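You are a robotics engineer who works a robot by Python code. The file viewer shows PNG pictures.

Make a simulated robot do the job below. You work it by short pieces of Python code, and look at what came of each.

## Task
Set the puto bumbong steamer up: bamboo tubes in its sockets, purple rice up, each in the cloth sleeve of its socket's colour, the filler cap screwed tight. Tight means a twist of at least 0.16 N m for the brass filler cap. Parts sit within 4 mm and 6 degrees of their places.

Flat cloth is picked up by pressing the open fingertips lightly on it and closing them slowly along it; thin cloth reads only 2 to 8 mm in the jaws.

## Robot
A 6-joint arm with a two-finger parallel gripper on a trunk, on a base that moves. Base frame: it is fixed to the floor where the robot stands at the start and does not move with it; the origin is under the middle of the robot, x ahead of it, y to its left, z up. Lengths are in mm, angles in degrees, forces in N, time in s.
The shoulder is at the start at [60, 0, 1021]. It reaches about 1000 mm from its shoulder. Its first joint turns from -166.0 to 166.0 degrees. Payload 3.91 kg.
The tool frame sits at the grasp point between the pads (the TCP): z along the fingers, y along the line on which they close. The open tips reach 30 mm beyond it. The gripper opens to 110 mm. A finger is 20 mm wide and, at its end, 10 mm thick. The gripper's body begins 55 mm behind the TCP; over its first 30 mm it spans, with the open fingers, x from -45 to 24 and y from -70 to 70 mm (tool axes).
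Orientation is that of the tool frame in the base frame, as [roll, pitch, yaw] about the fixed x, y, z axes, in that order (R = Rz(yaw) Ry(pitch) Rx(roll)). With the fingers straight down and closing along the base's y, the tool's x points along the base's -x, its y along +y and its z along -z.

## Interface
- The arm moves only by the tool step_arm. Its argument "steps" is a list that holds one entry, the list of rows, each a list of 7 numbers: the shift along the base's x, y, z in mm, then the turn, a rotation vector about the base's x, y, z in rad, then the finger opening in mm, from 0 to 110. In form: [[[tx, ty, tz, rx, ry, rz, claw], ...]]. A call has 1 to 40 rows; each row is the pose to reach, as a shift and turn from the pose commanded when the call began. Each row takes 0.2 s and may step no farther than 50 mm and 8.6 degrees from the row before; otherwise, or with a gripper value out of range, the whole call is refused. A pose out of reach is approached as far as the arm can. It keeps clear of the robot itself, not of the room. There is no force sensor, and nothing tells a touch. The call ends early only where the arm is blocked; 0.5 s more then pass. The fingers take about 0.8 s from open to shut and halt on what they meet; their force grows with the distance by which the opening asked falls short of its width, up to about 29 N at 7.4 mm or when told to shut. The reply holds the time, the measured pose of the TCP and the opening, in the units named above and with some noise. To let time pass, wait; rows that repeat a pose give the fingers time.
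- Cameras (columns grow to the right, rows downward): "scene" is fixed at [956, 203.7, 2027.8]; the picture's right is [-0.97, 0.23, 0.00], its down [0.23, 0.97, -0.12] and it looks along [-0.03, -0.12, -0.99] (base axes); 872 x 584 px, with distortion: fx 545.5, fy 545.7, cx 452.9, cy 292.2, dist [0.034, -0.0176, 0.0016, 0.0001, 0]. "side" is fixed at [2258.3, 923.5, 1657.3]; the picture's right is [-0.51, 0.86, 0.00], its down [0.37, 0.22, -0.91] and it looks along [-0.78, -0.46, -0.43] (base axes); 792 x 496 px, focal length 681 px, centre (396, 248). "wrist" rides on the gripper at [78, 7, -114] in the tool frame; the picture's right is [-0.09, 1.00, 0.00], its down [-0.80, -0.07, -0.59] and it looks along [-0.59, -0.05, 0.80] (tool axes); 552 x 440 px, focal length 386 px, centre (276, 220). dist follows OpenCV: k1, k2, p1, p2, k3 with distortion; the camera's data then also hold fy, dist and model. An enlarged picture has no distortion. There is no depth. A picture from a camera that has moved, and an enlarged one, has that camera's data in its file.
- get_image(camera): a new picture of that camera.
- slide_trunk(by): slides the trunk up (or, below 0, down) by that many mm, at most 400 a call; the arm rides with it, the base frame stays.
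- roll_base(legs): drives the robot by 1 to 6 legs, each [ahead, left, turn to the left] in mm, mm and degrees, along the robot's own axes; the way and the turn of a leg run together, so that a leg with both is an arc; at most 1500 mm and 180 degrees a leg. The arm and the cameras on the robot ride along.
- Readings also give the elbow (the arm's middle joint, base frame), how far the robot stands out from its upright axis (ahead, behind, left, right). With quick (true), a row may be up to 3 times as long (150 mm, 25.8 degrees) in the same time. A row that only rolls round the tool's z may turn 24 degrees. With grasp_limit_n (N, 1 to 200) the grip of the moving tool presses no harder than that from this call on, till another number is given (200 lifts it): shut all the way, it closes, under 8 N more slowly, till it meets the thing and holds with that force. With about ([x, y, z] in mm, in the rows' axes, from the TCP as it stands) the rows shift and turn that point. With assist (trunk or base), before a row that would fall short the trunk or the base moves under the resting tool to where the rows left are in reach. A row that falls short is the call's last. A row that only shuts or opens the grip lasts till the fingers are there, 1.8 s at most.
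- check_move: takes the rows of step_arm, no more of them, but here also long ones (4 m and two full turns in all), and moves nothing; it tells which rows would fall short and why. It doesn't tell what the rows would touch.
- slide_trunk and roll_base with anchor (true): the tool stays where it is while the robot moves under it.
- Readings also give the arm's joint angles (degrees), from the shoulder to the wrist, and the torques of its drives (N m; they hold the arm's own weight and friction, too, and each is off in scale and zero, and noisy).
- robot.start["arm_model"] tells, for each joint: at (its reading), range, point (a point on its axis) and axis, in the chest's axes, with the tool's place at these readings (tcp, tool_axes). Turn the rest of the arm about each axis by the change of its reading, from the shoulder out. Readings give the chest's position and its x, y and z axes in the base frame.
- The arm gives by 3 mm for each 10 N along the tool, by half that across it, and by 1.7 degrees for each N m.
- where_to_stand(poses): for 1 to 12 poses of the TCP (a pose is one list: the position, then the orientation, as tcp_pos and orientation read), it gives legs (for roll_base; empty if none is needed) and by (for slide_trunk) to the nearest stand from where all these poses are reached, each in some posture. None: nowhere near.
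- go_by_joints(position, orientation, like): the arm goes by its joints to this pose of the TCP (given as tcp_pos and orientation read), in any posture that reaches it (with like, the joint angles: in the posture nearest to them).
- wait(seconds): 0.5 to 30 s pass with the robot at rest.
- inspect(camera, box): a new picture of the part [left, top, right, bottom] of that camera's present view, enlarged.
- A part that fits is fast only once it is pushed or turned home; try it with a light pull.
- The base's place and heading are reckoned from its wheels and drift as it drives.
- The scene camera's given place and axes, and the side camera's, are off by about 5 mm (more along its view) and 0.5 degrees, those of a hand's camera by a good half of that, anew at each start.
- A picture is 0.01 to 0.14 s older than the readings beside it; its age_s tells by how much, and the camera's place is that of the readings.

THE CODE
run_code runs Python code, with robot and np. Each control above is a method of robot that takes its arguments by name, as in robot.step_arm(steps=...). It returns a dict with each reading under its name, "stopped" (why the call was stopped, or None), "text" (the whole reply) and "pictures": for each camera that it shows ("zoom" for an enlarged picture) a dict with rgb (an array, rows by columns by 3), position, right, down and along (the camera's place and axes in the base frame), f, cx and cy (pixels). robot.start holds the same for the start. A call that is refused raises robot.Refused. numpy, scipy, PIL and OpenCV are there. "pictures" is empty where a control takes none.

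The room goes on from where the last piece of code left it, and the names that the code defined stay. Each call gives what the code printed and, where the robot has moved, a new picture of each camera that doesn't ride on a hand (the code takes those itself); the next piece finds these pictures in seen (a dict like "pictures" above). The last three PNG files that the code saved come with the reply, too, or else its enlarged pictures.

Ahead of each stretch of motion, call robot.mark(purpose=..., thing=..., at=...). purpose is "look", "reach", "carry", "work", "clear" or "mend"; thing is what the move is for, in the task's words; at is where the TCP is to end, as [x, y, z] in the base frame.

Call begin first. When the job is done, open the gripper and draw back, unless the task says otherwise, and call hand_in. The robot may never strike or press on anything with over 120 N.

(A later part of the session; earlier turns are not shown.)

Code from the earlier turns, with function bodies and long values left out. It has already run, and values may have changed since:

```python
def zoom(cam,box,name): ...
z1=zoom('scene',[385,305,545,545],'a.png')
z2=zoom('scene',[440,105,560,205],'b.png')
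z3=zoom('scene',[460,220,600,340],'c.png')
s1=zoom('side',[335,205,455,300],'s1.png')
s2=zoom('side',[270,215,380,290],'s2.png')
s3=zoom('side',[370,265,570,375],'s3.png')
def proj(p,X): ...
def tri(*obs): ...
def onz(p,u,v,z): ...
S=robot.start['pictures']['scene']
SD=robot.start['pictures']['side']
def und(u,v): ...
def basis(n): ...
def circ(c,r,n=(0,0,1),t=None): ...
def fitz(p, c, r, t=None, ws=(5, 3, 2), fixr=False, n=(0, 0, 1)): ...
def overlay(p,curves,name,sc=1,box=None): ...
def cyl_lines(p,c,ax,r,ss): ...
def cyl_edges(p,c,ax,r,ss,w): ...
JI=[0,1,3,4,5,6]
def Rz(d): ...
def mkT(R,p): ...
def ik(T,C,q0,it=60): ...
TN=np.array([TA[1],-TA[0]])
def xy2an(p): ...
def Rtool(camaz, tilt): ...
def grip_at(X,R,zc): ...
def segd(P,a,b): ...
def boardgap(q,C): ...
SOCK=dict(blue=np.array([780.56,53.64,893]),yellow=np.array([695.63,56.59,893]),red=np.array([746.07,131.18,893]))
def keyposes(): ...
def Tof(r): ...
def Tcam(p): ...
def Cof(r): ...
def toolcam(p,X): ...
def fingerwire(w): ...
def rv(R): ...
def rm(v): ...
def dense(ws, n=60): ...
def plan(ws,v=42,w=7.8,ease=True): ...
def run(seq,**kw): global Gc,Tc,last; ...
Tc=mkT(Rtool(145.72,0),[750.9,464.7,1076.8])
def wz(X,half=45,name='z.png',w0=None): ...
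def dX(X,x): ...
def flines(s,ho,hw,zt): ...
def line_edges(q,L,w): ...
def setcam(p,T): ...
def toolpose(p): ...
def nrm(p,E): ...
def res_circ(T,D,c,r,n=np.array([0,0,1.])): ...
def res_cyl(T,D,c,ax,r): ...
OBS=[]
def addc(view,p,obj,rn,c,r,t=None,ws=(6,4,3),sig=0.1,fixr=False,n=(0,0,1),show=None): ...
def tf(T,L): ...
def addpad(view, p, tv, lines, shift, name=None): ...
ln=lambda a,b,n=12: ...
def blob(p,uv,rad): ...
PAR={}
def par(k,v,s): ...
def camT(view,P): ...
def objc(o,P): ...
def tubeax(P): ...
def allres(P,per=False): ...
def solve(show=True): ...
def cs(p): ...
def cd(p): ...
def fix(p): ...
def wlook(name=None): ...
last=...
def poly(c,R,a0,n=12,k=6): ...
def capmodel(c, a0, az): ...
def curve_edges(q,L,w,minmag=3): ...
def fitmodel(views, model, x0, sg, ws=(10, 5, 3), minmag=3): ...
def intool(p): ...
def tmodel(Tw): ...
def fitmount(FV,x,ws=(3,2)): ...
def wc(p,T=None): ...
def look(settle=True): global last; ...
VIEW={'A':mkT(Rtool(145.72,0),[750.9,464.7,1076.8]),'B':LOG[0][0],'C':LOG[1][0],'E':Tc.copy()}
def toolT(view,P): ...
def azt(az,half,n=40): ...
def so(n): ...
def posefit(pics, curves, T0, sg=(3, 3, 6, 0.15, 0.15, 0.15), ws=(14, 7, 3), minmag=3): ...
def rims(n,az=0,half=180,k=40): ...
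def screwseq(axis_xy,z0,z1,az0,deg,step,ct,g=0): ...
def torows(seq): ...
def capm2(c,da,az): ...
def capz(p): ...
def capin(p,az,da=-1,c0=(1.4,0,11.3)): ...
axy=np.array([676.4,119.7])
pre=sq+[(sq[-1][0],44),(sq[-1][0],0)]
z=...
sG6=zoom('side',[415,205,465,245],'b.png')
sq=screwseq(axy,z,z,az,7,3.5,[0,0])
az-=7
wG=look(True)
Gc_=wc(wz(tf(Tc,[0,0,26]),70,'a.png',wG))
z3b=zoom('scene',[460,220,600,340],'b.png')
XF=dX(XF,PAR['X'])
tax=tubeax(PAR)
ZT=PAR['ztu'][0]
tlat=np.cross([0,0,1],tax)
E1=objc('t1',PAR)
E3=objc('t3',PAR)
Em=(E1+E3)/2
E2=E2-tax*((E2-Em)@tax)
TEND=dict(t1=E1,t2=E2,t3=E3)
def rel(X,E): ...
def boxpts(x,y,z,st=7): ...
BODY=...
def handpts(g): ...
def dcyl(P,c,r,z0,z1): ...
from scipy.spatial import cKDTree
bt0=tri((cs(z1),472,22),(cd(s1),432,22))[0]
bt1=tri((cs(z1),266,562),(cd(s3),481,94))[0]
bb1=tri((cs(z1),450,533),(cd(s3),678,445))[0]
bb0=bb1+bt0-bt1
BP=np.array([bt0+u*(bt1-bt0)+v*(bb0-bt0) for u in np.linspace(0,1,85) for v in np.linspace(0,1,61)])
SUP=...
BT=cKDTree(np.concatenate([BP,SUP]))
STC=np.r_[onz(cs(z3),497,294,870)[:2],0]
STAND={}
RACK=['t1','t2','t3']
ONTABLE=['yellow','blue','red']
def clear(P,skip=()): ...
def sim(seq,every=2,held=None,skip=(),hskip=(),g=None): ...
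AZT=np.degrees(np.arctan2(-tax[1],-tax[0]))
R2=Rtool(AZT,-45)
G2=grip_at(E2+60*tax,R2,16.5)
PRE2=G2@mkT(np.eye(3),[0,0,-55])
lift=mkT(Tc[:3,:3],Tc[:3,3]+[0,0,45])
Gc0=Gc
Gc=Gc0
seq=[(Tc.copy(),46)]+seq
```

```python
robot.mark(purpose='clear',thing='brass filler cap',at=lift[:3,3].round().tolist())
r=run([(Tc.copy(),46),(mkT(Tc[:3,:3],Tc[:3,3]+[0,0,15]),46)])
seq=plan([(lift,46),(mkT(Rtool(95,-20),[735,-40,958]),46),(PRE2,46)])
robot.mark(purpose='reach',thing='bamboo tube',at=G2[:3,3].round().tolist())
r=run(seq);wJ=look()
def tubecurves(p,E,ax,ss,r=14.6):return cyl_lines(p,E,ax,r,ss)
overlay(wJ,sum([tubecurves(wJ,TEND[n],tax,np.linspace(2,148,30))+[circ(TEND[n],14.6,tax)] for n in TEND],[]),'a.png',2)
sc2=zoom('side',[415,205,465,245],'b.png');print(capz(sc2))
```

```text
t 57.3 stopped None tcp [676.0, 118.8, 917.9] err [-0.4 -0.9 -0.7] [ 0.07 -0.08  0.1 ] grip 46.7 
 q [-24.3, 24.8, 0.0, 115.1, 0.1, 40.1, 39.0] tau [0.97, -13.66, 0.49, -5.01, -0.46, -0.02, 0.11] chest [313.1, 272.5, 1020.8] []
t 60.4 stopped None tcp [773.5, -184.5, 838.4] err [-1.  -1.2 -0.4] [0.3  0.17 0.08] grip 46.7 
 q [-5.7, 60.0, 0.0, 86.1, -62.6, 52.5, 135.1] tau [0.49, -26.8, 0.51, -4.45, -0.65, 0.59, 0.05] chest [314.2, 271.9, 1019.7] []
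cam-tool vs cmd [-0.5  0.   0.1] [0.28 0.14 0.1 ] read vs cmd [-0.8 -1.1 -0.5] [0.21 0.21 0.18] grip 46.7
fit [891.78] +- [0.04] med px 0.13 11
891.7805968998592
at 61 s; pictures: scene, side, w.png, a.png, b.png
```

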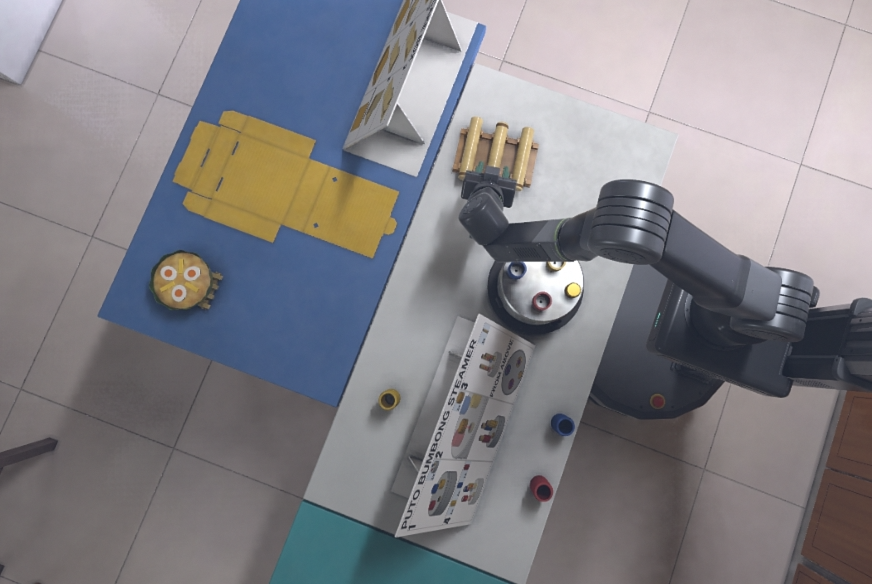

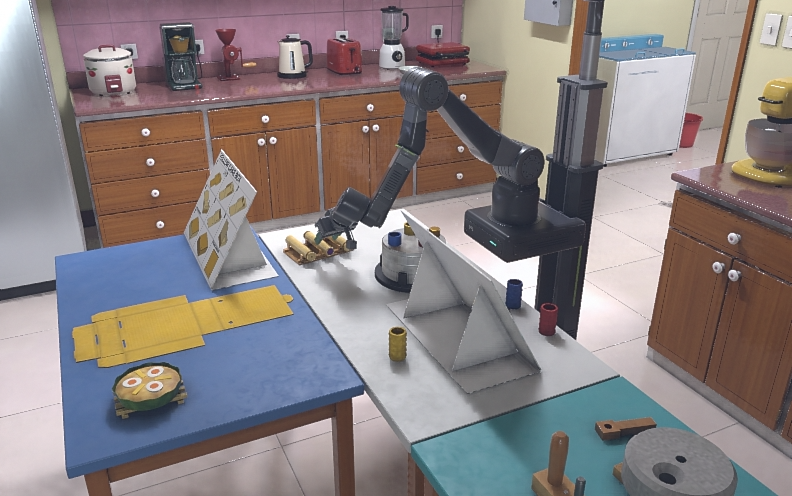

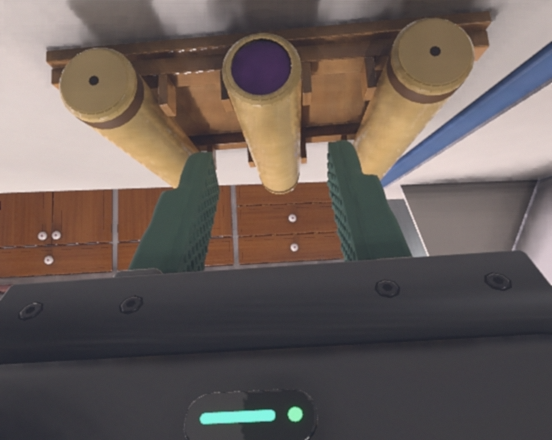

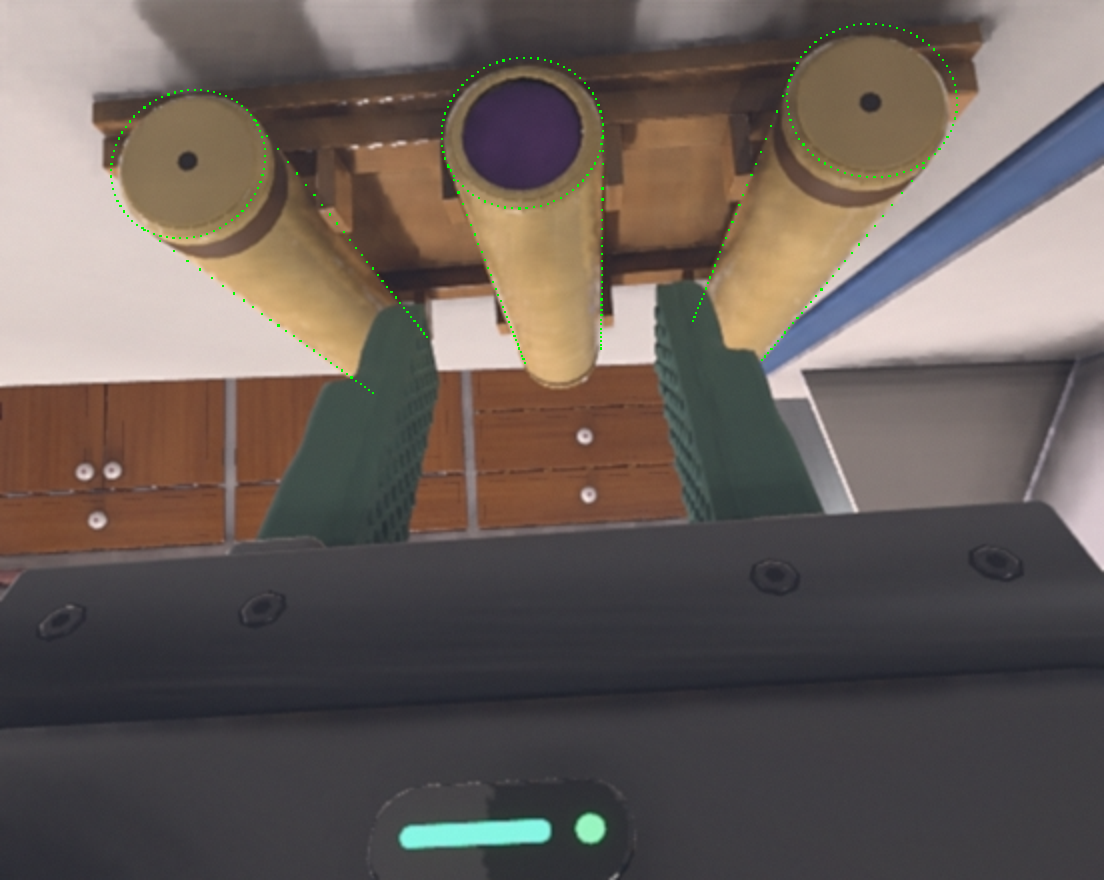

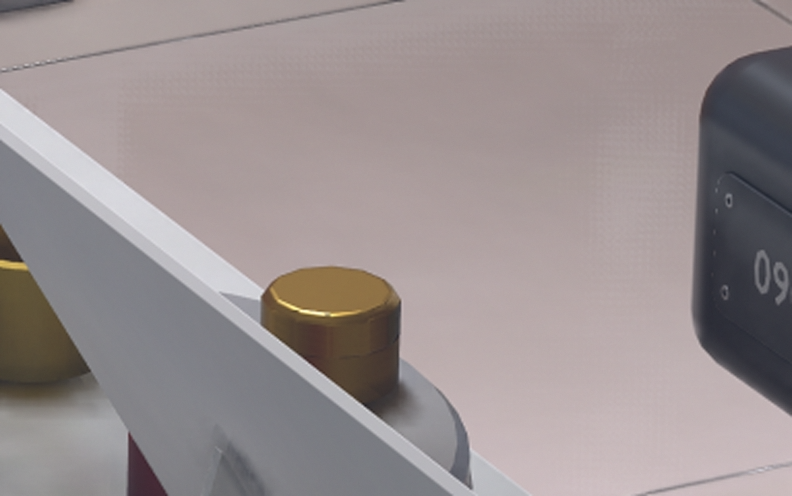

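```python
VIEW['J']=Tc.copy();par('vJ',np.zeros(6),[.5,.5,.5,.2,.2,.2])
for n in ('t1','t3'):
    p=wc(wz(TEND[n],45,'z.png',wJ));uv=proj(p,TEND[n]);b=blob(p,tuple(int(v) for v in uv),40);print(n,uv,b);OBS.append(('J','e',n,None,nrm(p,b),0.05))
J2=wc(zoom('wrist',[160,20,380,200],'a.png'));J2e=wc(wz(E2,45,'b.png',wJ))
ss=np.linspace(6,140,45)
for E,N,ok in cyl_edges(J2,E2,tax,14.5,ss,5):OBS.append(('J','y','t2','trw',nrm(J2,E[ok]),0.15))
par('trw',14.5,.3)
solve(False)
print({k:PAR[k].round(2) for k in ('t1','t2','t3','ztu','ang','vJ','trw','X','zso')})
Tj=toolT('J',PAR)@dX(XF,PAR['X'])@np.linalg.inv(XF)
tax=tubeax(PAR);ZT=PAR['ztu'][0];tlat=np.cross([0,0,1],tax)
E1=objc('t1',PAR);E3=objc('t3',PAR);Em=(E1+E3)/2;E2=objc('t2',PAR);E2=E2-tax*((E2-Em)@tax);TEND=dict(t1=E1,t2=E2,t3=E3)
q=wc(J2e,Tj);o=fitz(q,E2,11.2,n=tax,ws=(6,3));print(o,rel(o[0],E2))
overlay(q,[circ(o[0],o[1],tax),circ(E2,13,tax),circ(E2+2*tax,14.5,tax)],'b.png',2)
overlay(wc(J2,Tj),cyl_lines(wc(J2,Tj),E2,tax,PAR['trw'][0],ss)+[circ(E2+148*tax,14.5,tax)],'a.png',2)
```

```text
t1 [275.85962284 220.25951543] [[273.34818976 227.80249636]]
t3 [275.89748385 219.99127333] [[276.39871917 215.61638541]]
{'t1': array([ 834.4 , -201.62]), 't2': array([ 779.56, -172.68]), 't3': array([ 722.62, -148.13]), 'ztu': array([788.13]), 'ang': array([244.43]), 'vJ': array([ 0.21, -0.11,  0.05,  0.23,  0.2 ,  0.17]), 'trw': array([14.61]), 'X': array([ 0.11,  0.03, -0.04,  0.  ,  0.01, -0.02]), 'zso': array([896.92])}
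(array([ 778.53, -174.89,  788.18]), np.float64(11.08), 0.27, 72) [0.  0.  0.1]
at 61 s; pictures: z.png, b.png, a.png
```

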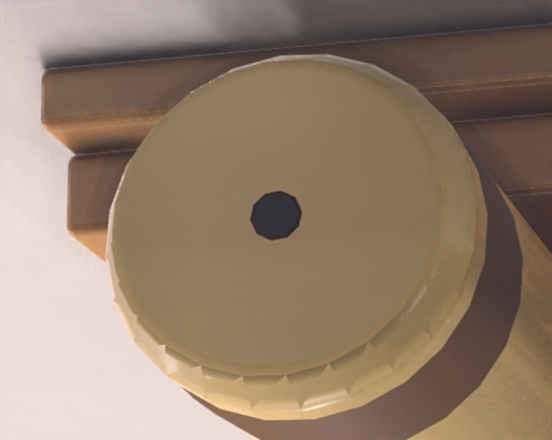

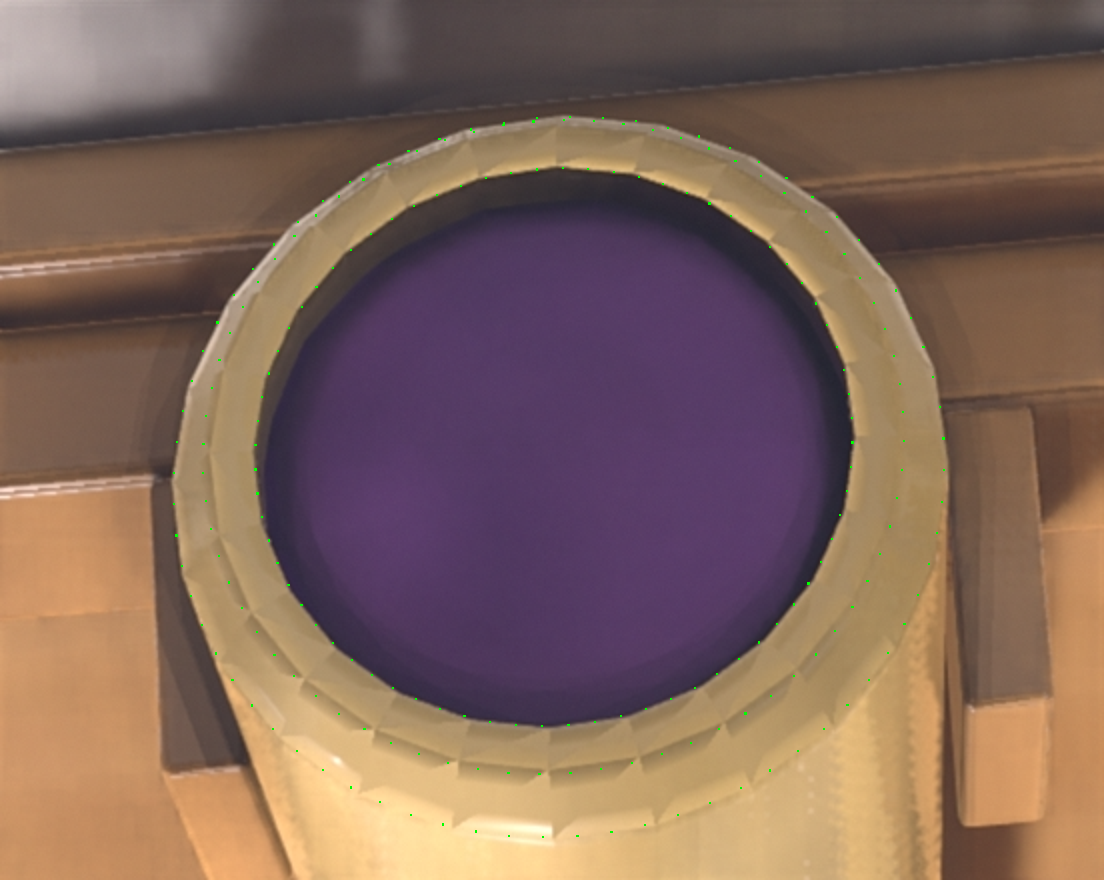

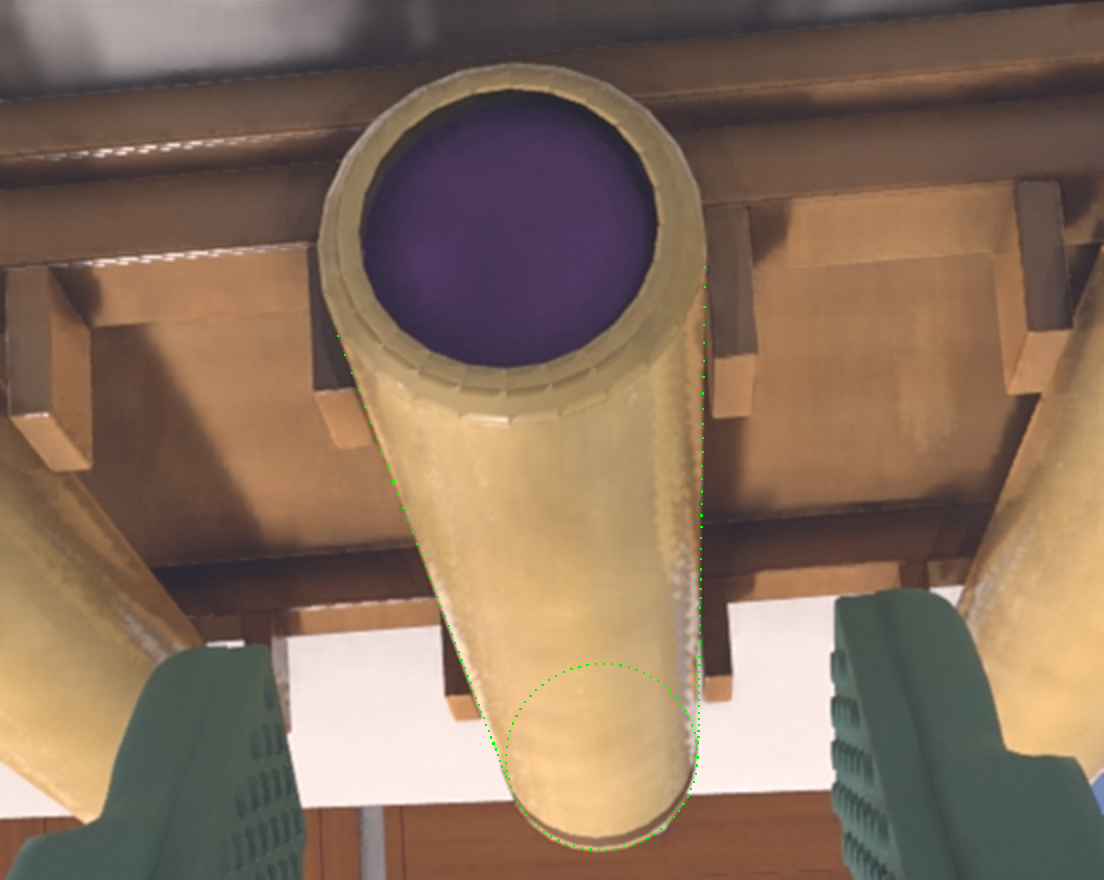

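```python
AZT=np.degrees(np.arctan2(-tax[1],-tax[0]))
G2t=grip_at(E2+60*tax,Rtool(AZT,-45),16.5);G2=dX(G2t,-PAR['vJ'])
back=lambda T,d:T@mkT(np.eye(3),[0,0,-d])
seq=[(back(G2,35),45),(back(G2,14),44),(back(G2,3),44),(G2,44),(G2,0)]
robot.mark(purpose='reach',thing='bamboo tube',at=G2[:3,3].round().tolist())
r=run(seq,grasp_limit_n=200);wK=look(False)
# the tube in the tool frame: top centre and axis (to the bottom)
def tubemodel(cam,x):
    # x: top centre (3), two tilts (deg) of the axis from the nominal, in the tool frame
    ax=rm(np.radians([0,x[3],0]))@rm(np.radians(x[4])*np.array([1,0,1])/2**.5)@np.array([-1,0,1])/2**.5
    return x[:3],ax
def tubein(x0=None,name='a.png'):
    p1=setcam(zoom('wrist',[170,60,390,235],'z.png'),XF);p2=p1
    if x0 is None:x0=np.r_[60/2**.5,0,16.5-60/2**.5,0,0]
    def model(x,i):
        c,ax=tubemodel(None,x);a,b=basis(ax);t0=np.arctan2(np.array([-1,0,-1])@b,np.array([-1,0,-1])@a)
        return [circ(c,11.08,ax)]+cyl_lines(p1,c,ax,14.6,np.linspace(6,42,16))+[circ(c+148*ax,14.5,ax,t0+np.radians(np.linspace(-60,60,16)))]
    return p1,model,x0
K1=setcam(zoom('wrist',[150,70,400,270],'z.png'),XF)
c0=np.r_[60/2**.5,0,16.5-60/2**.5];a0=np.array([-1,0,1])/2**.5
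overlay(K1,[circ(c0,11.08,a0),circ(c0+148*a0,14.5,a0)]+cyl_lines(K1,c0,a0,14.6,np.linspace(6,146,40)),'a.png',2)
```

```text
t 63.1 stopped None tcp [756.8, -219.5, 799.8] err [-0.6 -1.1  0.1] [ 0.14  0.24 -0.26] grip 28.0 
 q [-1.2, 64.8, 0.0, 84.3, -67.9, 49.4, 138.0] tau [0.38, -28.47, 0.37, -4.18, -0.42, 0.67, 0.07] chest [314.3, 271.7, 1019.7] []
cam-tool vs cmd [-0.3 -0.1 -1.7] [ 0.05  0.24 -0.31] read vs cmd [-0.6 -1.1  0.1] [ 0.14  0.24 -0.26] grip 28.0
at 63 s; pictures: scene, side, w.png, z.png, a.png
```

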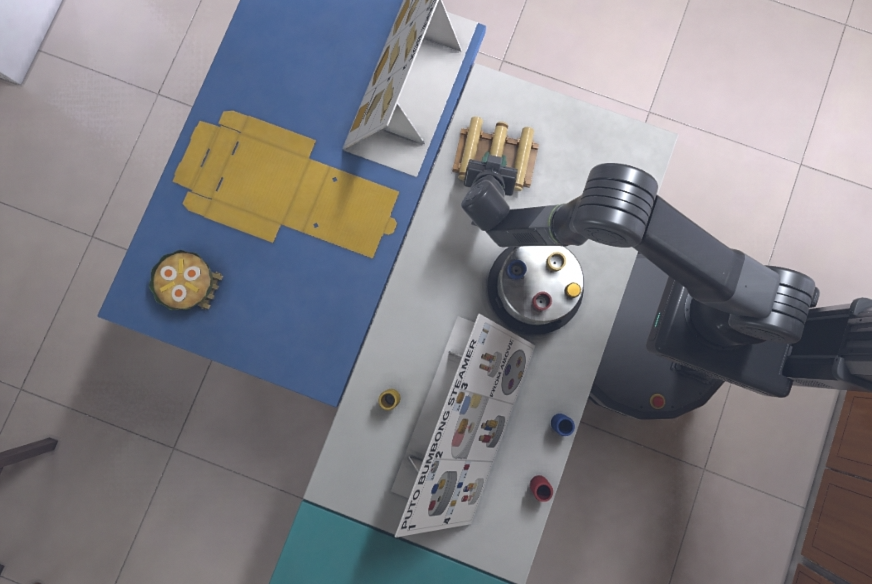

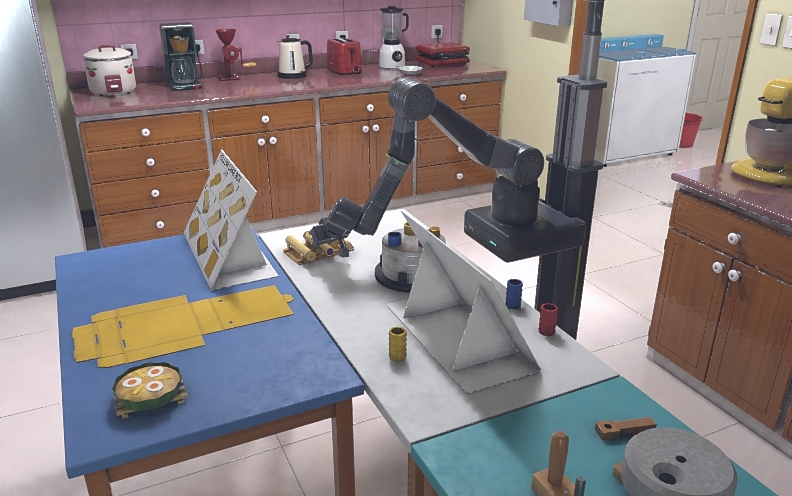

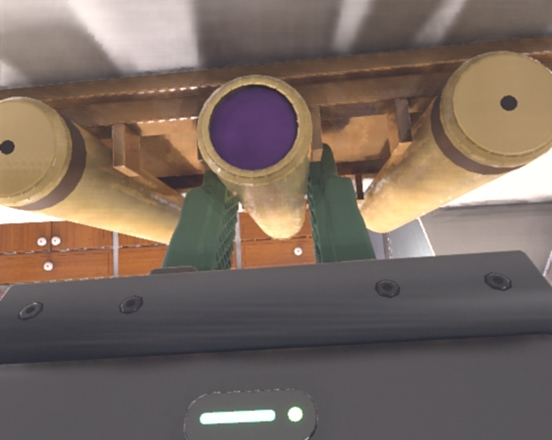

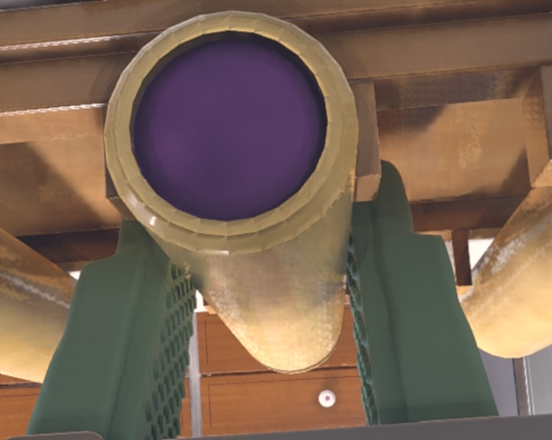

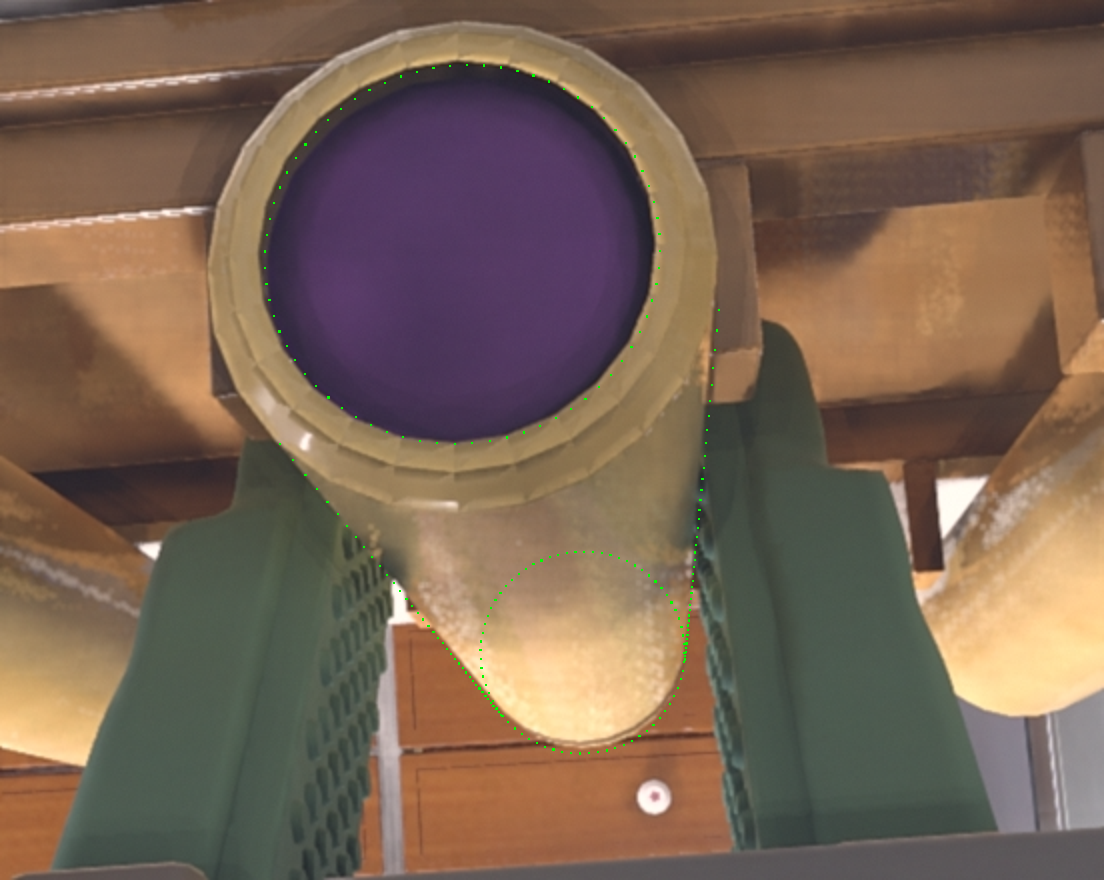

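```python
def tubepts(c,ax,L=150,r=14.6):return np.concatenate([circ(c+s*ax,r,ax,np.linspace(0,6.28,12,endpoint=False)) for s in np.linspace(0,L,16)])
HELD=tubepts(c0,a0);RACK=['t1','t3']
AZP=56.
def hover(n,h,az=AZP):return grip_at(so(n)+[0,0,90+h],Rtool(az,45),16.5)
W1=mkT(Tc[:3,:3],Tc[:3,3]+[0,0,42]);H1=hover('red',9)
ws=[(W1,0),(grip_at([735,-170,925],Rtool(61,-5),16.5),0),(grip_at([728,-10,1014],Rtool(57,38),16.5),0),(grip_at(so('red')+[-4,-25,113],Rtool(AZP,45),16.5),0),(H1,0)]
seq=plan(ws);sim(seq,1,HELD,g=29)
```

```text
0 [ 757. -218.  819.] 0 [ -2.  62.  85. -67.  50. 136.] dq 2 e 0.0 arm-board [197, 205] body ('t3', 40) fing ('t3', 22) held ('table', 32)
1 [ 757. -218.  853.] 0 [ -1.  58.  85. -60.  50. 129.] dq 7 e 0.0 arm-board [198, 202] body ('t3', 76) fing ('t3', 37) held ('t3', 49)
2 [ 755. -214.  876.] 0 [ -1.  54.  84. -49.  49. 118.] dq 12 e 0.0 arm-board [204, 206] body ('steamer', 94) fing ('t3', 51) held ('t3', 52)
3 [ 750. -206.  894.] 0 [  0.  51.  82. -37.  49. 108.] dq 12 e 0.0 arm-board [216, 216] body ('steamer', 105) fing ('t3', 64) held ('t3', 51)
4 [ 745. -195.  910.] 0 [  1.  48.  81. -26.  51.  99.] dq 11 e 0.0 arm-board [233, 233] body ('so_blue', 120) fing ('t3', 77) held ('t3', 50)
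5 [ 740. -183.  925.] 0 [  3.  45.  80. -16.  54.  90.] dq 10 e 0.0 arm-board [255, 255] body ('so_blue', 137) fing ('t3', 91) held ('t3', 51)
6 [ 736. -169.  941.] 0 [ 4. 43. 78. -6. 58. 84.] dq 9 e 0.0 arm-board [279, 279] body ('so_blue', 159) fing ('t3', 107) held ('t3', 55)
7 [ 733. -154.  958.] 0 [ 6. 41. 77.  2. 62. 78.] dq 8 e 0.0 arm-board [303, 303] body ('steamer', 177) fing ('t3', 125) held ('t3', 64)
8 [ 730. -133.  977.] 0 [ 7. 38. 77. 10. 67. 74.] dq 8 e 0.0 arm-board [325, 325] body ('so_yellow', 184) fing ('steamer', 131) held ('t3', 77)
9 [ 727. -107.  996.] 0 [ 9. 35. 78. 17. 71. 72.] dq 7 e 0.0 arm-board [342, 342] body ('so_yellow', 189) fing ('steamer', 126) held ('t3', 94)
10 [ 725.  -79. 1012.] 0 [ 9. 33. 79. 24. 74. 70.] dq 7 e 0.0 arm-board [354, 354] body ('so_yellow', 193) fing ('so_yellow', 123) held ('steamer', 93)
11 [ 723.  -48. 1023.] 0 [10. 31. 82. 31. 77. 68.] dq 7 e 0.0 arm-board [360, 360] body ('so_yellow', 190) fing ('so_yellow', 114) held ('steamer', 64)
12 [ 722.  -16. 1027.] 0 [10. 29. 85. 38. 78. 66.] dq 7 e 0.0 arm-board [357, 357] body ('so_yellow', 176) fing ('so_yellow', 104) held ('so_yellow', 48)
13 [ 726.   23. 1026.] 0 [ 8. 27. 89. 42. 76. 66.] dq 4 e 0.0 arm-board [336, 336] body ('so_yellow', 154) fing ('so_yellow', 100) held ('so_yellow', 28)
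14 [ 732.   62. 1024.] 0 [ 4. 25. 93. 45. 73. 67.] dq 4 e 0.0 arm-board [314, 314] body ('so_yellow', 138) fing ('so_blue', 98) held ('so_yellow', 27)
15 [ 738.  101. 1019.] 0 [ 1. 24. 97. 49. 69. 67.] dq 4 e 0.0 arm-board [291, 291] body ('so_yellow', 128) fing ('so_red', 93) held ('so_red', 20)
16 [ 740.  117. 1008.] 0 [-2. 24. 99. 50. 67. 66.] dq 3 e 0.0 arm-board [275, 275] body ('so_yellow', 117) fing ('so_red', 82) held ('so_red', 9)
at 63 s; pictures: none, as the robot has not moved
```

```python
robot.mark(purpose='carry',thing='bamboo tube',at=hover('red',-27)[:3,3].round().tolist())
r=run(seq);wL=look()
L1=zoom('wrist',[150,70,400,270],'z.png');L2=zoom('wrist',[225,170,335,262],'z.png')
overlay(wc(L2),rims('red',k=72)+[tf(Tc,circ(c0+148*a0,14.5,a0))],'a.png',2)
sL=zoom('scene',[495,265,585,330],'b.png')
```

```text
t 67.0 stopped None tcp [740.4, 115.5, 1008.7] err [ 0.2 -1.4  1.1] [-0.33  0.05 -0.04] grip 28.0 
 q [-1.4, 24.3, 0.0, 98.4, 50.1, 66.5, 66.1] tau [0.4, -15.69, 0.35, -7.01, 0.39, 0.43, 0.11] chest [313.5, 272.5, 1020.1] []
cam-tool vs cmd [-0.7  1.2  1.6] [-0.31  0.17 -0.22] read vs cmd [-0.1 -1.5  1.5] [-0.41  0.11 -0.04] grip 28.0
at 67 s; pictures: scene, side, z.png, a.png, b.png
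```

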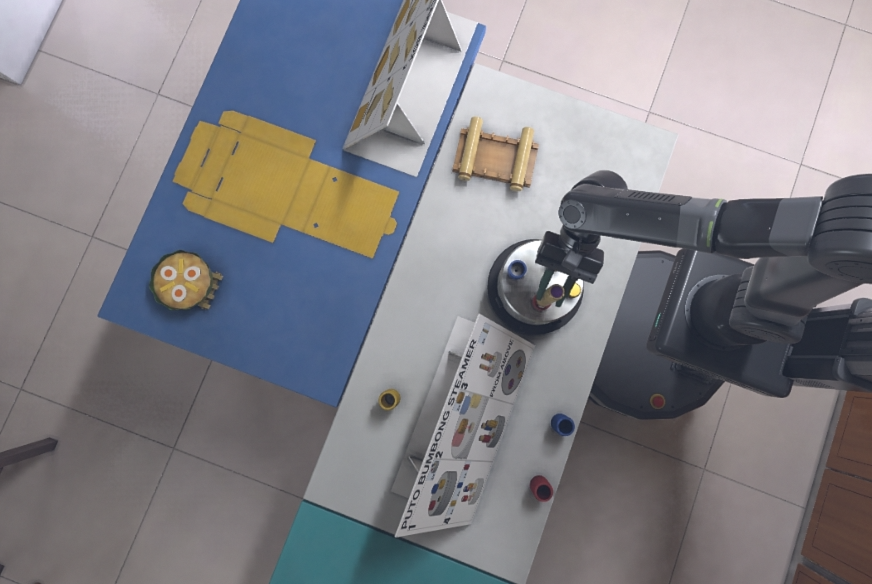

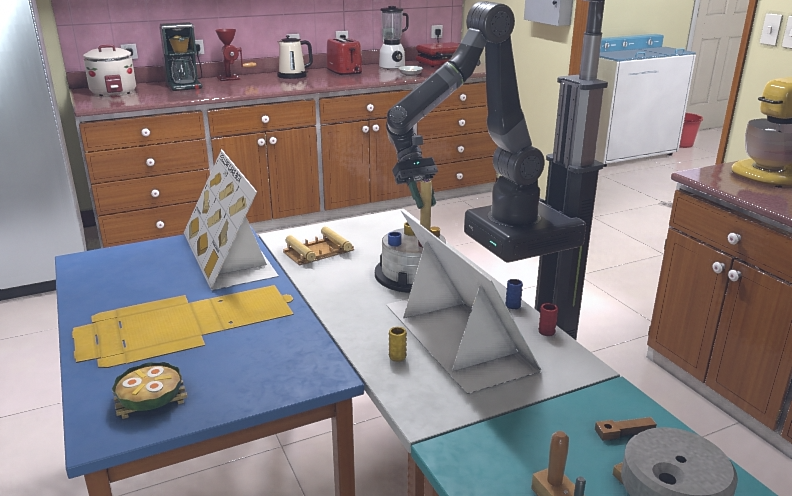

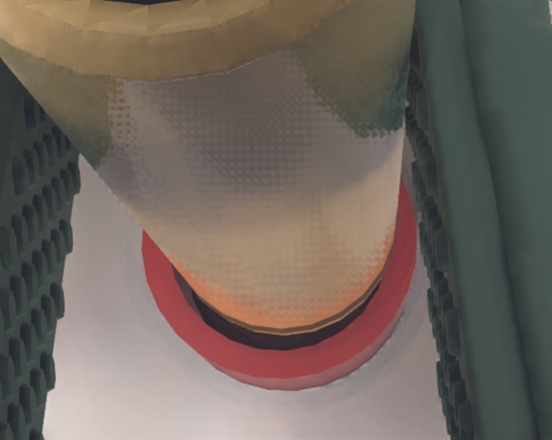

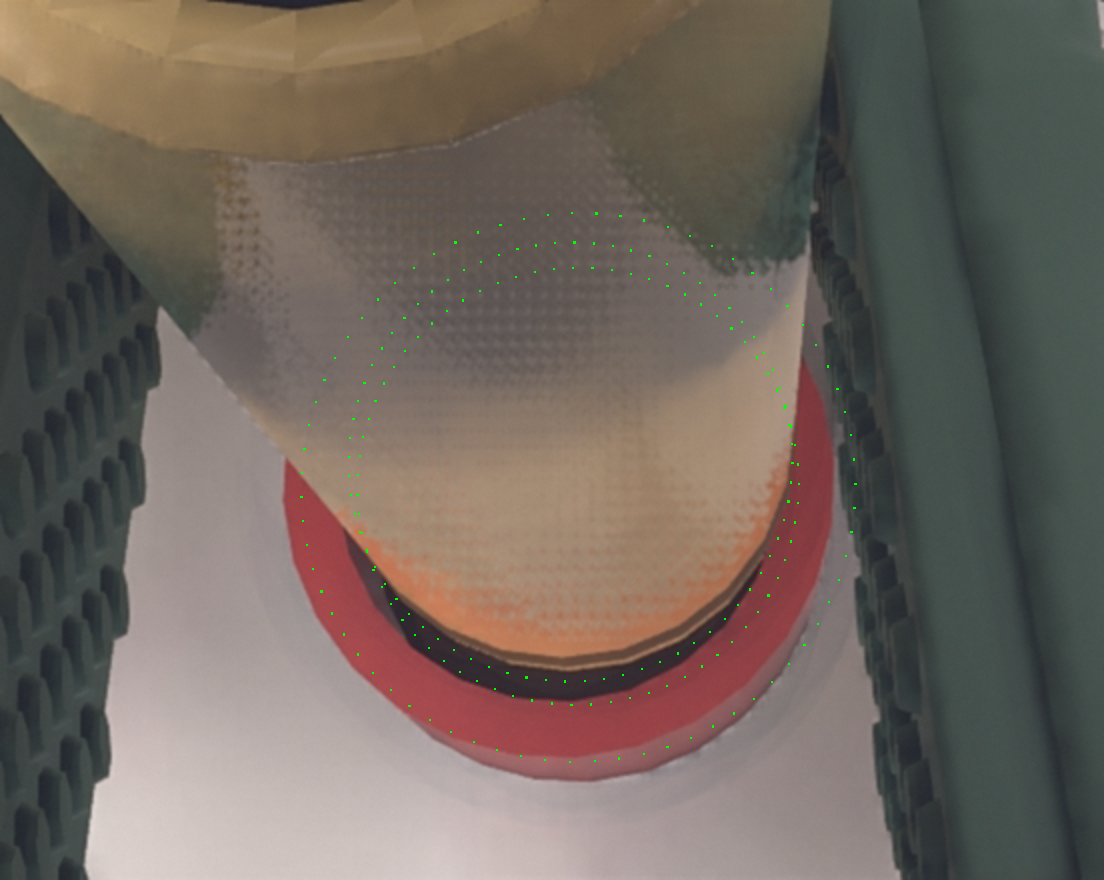

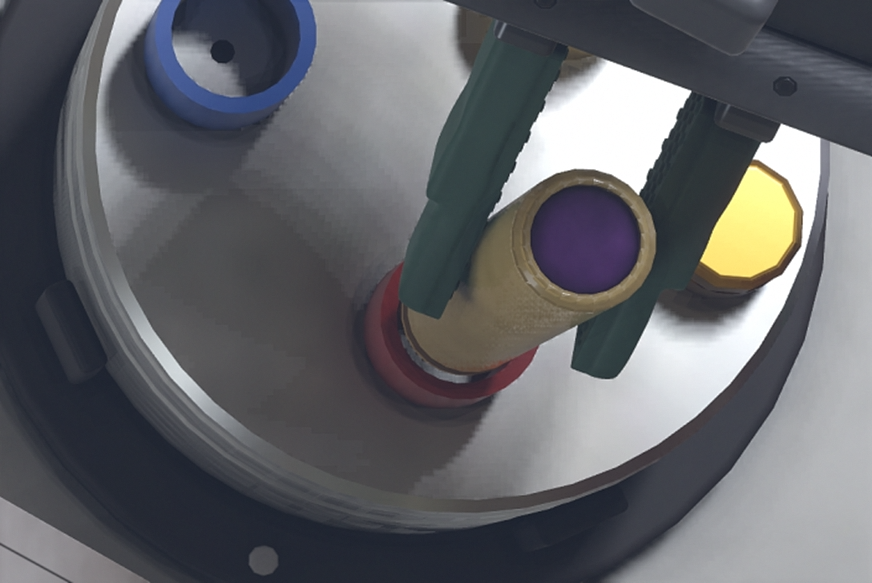

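```python
def ang_in(ax,d):
    a,b=basis(ax);return np.arctan2(np.dot(d,b),np.dot(d,a))
def tubefit(P1,P2,x0=None):
    V=[setcam(P1,XF),setcam(P2,XF)]
    if x0 is None:x0=np.r_[c0,0,0]
    def model(x,i):
        c,ax=tubemodel(None,x)
        if i==0:return [circ(c,11.08,ax)]+cyl_lines(V[0],c,ax,14.6,np.linspace(8,42,12))
        t0=ang_in(ax,XF[:3,3]-c)
        return cyl_lines(V[1],c,ax,14.6,np.linspace(75,140,16))+[circ(c+148*ax,14.55,ax,t0+np.radians(np.linspace(-50,50,20)))]
    x=fitmodel(V[:1],lambda x,i:model(x,0)[:1],x0,[3,3,3,.01,.01],ws=(8,4))
    # foot: last bright-to-dark edge, searched from outside
    x=fitmodel(V,lambda x,i:model(x,i)[:3-i],x,[3,3,3,1,1],ws=(8,4,3))
    overlay(V[1],model(x,1),'a.png',2);return x
xt=tubefit(L1,L2);c,ax=tubemodel(None,xt);print(c,ax)
def truepose():
    p=robot.get_image(camera='wrist')['pictures']['wrist']
    w=(rv(toolpose(p)[:3,:3]@Tc[:3,:3].T)+rv(Tof(last)[:3,:3]@Tc[:3,:3].T))/2
    return mkT(rm(w)@Tc[:3,:3],Tc[:3,3])
def sockfit(P2,n,Tt,az,half=65,ws=(14,7,3)):
    q=wc(P2,Tt);m=lambda x,i:[circ(x,15.07,t=azt(az+180,half-20,20)),circ(x,18.92,t=np.r_[azt(az+180+half,20,10)]),circ(x,18.92,t=azt(az+180-half,20,10))]
    x=fitmodel([q],m,so(n),[5,5,.7],ws=ws);overlay(q,m(x,0)+[circ(x,18.92)],'b.png',2);return x
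Tt=truepose();sx=sockfit(L2,'red',Tt,AZP)
def tubereport(Tt,xt,sx):
    c,ax=tubemodel(None,xt);ft=tf(Tt,c+150*ax);aw=Tt[:3,:3]@ax
    print('foot',ft.round(2),'socket',sx.round(2),'foot-socket',(ft-sx).round(2),'axis',aw.round(4),'tilt',np.degrees(np.arccos(-aw[2])).round(2));return ft,aw
ft,aw=tubereport(Tt,xt,sx)
q=cs(sL);o1=fitz(q,tf(Tt,c),11.08,ws=(10,5,3));o2=fitz(q,so('red'),15.07,t=azt(50,50),ws=(5,3),fixr=True);print('scene: top',o1,'wrist top',tf(Tt,c),'socket',o2)
overlay(q,[circ(o1[0],o1[1]),circ(o2[0],15.07),circ(o2[0],18.92),circ(ft-sx+o2[0]+[0,0,2],14.55)],'c.png',3,(340,150,680,430))
```

```text
fit [ 42.6   -0.18 -26.16   0.    -0.  ] +- [0.03 0.01 0.07 0.01 0.01] med px 0.24 77
fit [ 42.5   -0.2  -25.93   0.38  -0.03] +- [0.03 0.01 0.06 0.02 0.01] med px 0.21 133
[ 42.50369118  -0.19760955 -25.92826697] [-0.70242908  0.00055742  0.71175352]
fit [745.64 127.02 895.11] +- [0.02 0.04 0.42] med px 0.21 42
foot [747.01 126.8  905.9 ] socket [745.64 127.02 895.11] foot-socket [ 1.36 -0.22 10.79] axis [ 0.0018 -0.0011 -1.    ] tilt 0.12
scene: top (array([ 746.69,  126.37, 1055.9 ]), np.float64(11.14), 0.12, 69) wrist top [ 746.74208452  126.96604895 1055.89840369] socket (array([746.25, 126.47, 896.92]), 15.07, 0.24, 40)
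at 67 s; pictures: a.png, b.png, c.png
```

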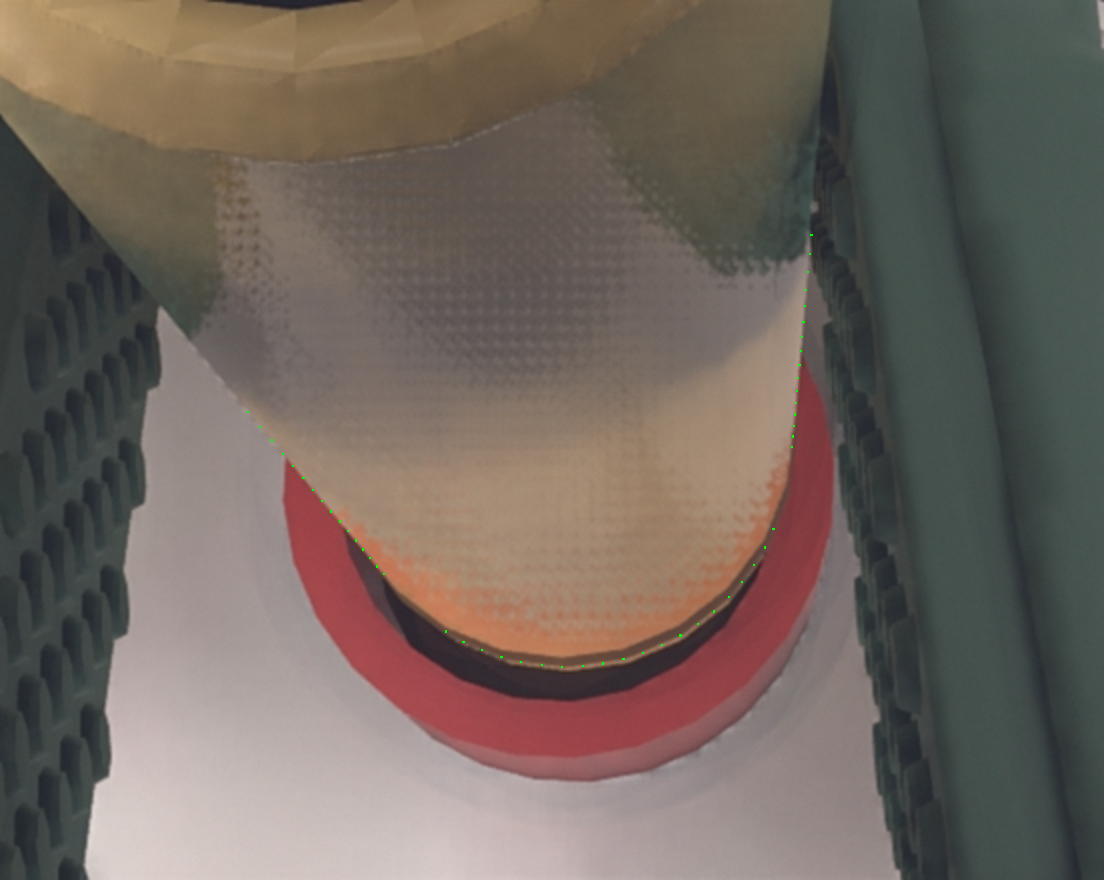

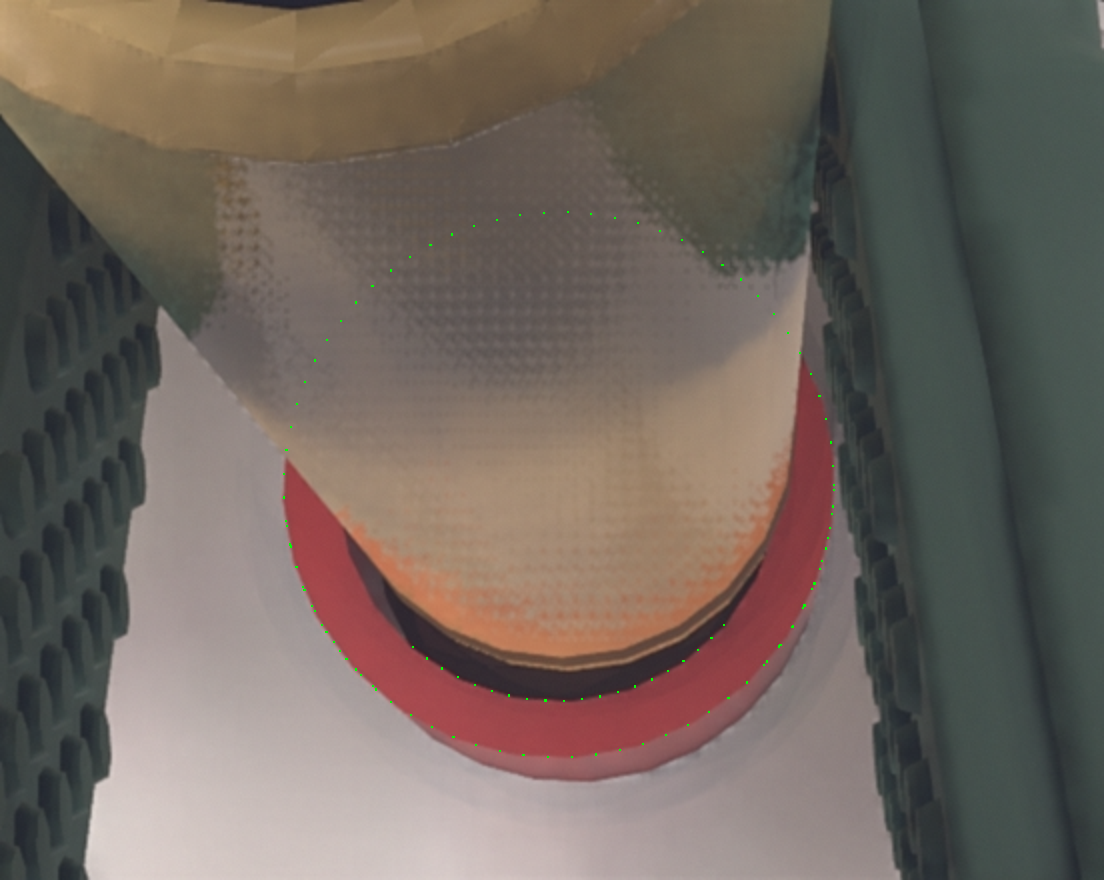

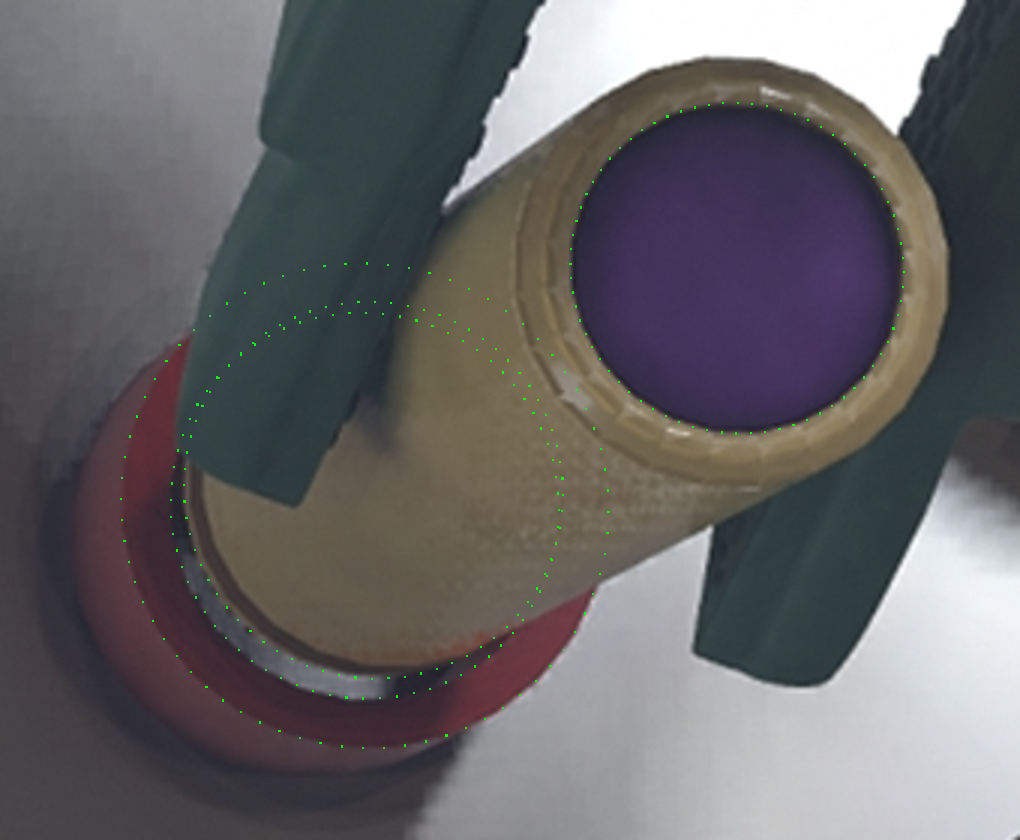

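```python
def shifted(T,d):return mkT(T[:3,:3],T[:3,3]+np.array(d,float))
d=sx-ft;TA_=shifted(Tc,[d[0],d[1],0]);gap=-d[2]
seq=[(shifted(TA_,[0,0,-z]),0) for z in (gap-6,gap-2,gap+2,gap+6)]
r=run(seq);wM=look(False);M1=zoom('wrist',[150,70,400,270],'z.png');M2=zoom('wrist',[225,170,335,262],'b.png')
Tt=truepose();c,ax=tubemodel(None,xt)
sx2=sockfit(M2,'red',Tt,AZP);print((tf(Tt,c+150*ax)-sx2).round(2))
print(fitz(setcam(M1,XF),c,11.08,n=ax,ws=(6,3),fixr=True)[0]-c)
```

```text
t 68.5 stopped None tcp [738.6, 115.7, 991.5] err [-0.2 -1.4  0.7] [ 0.33 -0.05  0.04] grip 28.0 
 q [-0.9, 26.4, 0.0, 99.3, 51.3, 65.4, 63.4] tau [1.02, -16.53, 0.36, -6.24, 0.37, 0.4, 0.06] chest [313.6, 272.4, 1020.1] []
cam-tool vs cmd [0.9 0.3 1. ] [ 0.26  0.01 -0.2 ] read vs cmd [-0.2 -1.4  0.7] [ 0.33 -0.05  0.04] grip 28.0
fit [746.2  127.17 908.77] +- [0.03 0.07 0.81] med px 0.47 30
[ -0.29   1.01 -19.52]
[-0.00369118 -0.00239045 -0.00173303]
at 69 s; pictures: scene, side, w.png, z.png, b.png
```

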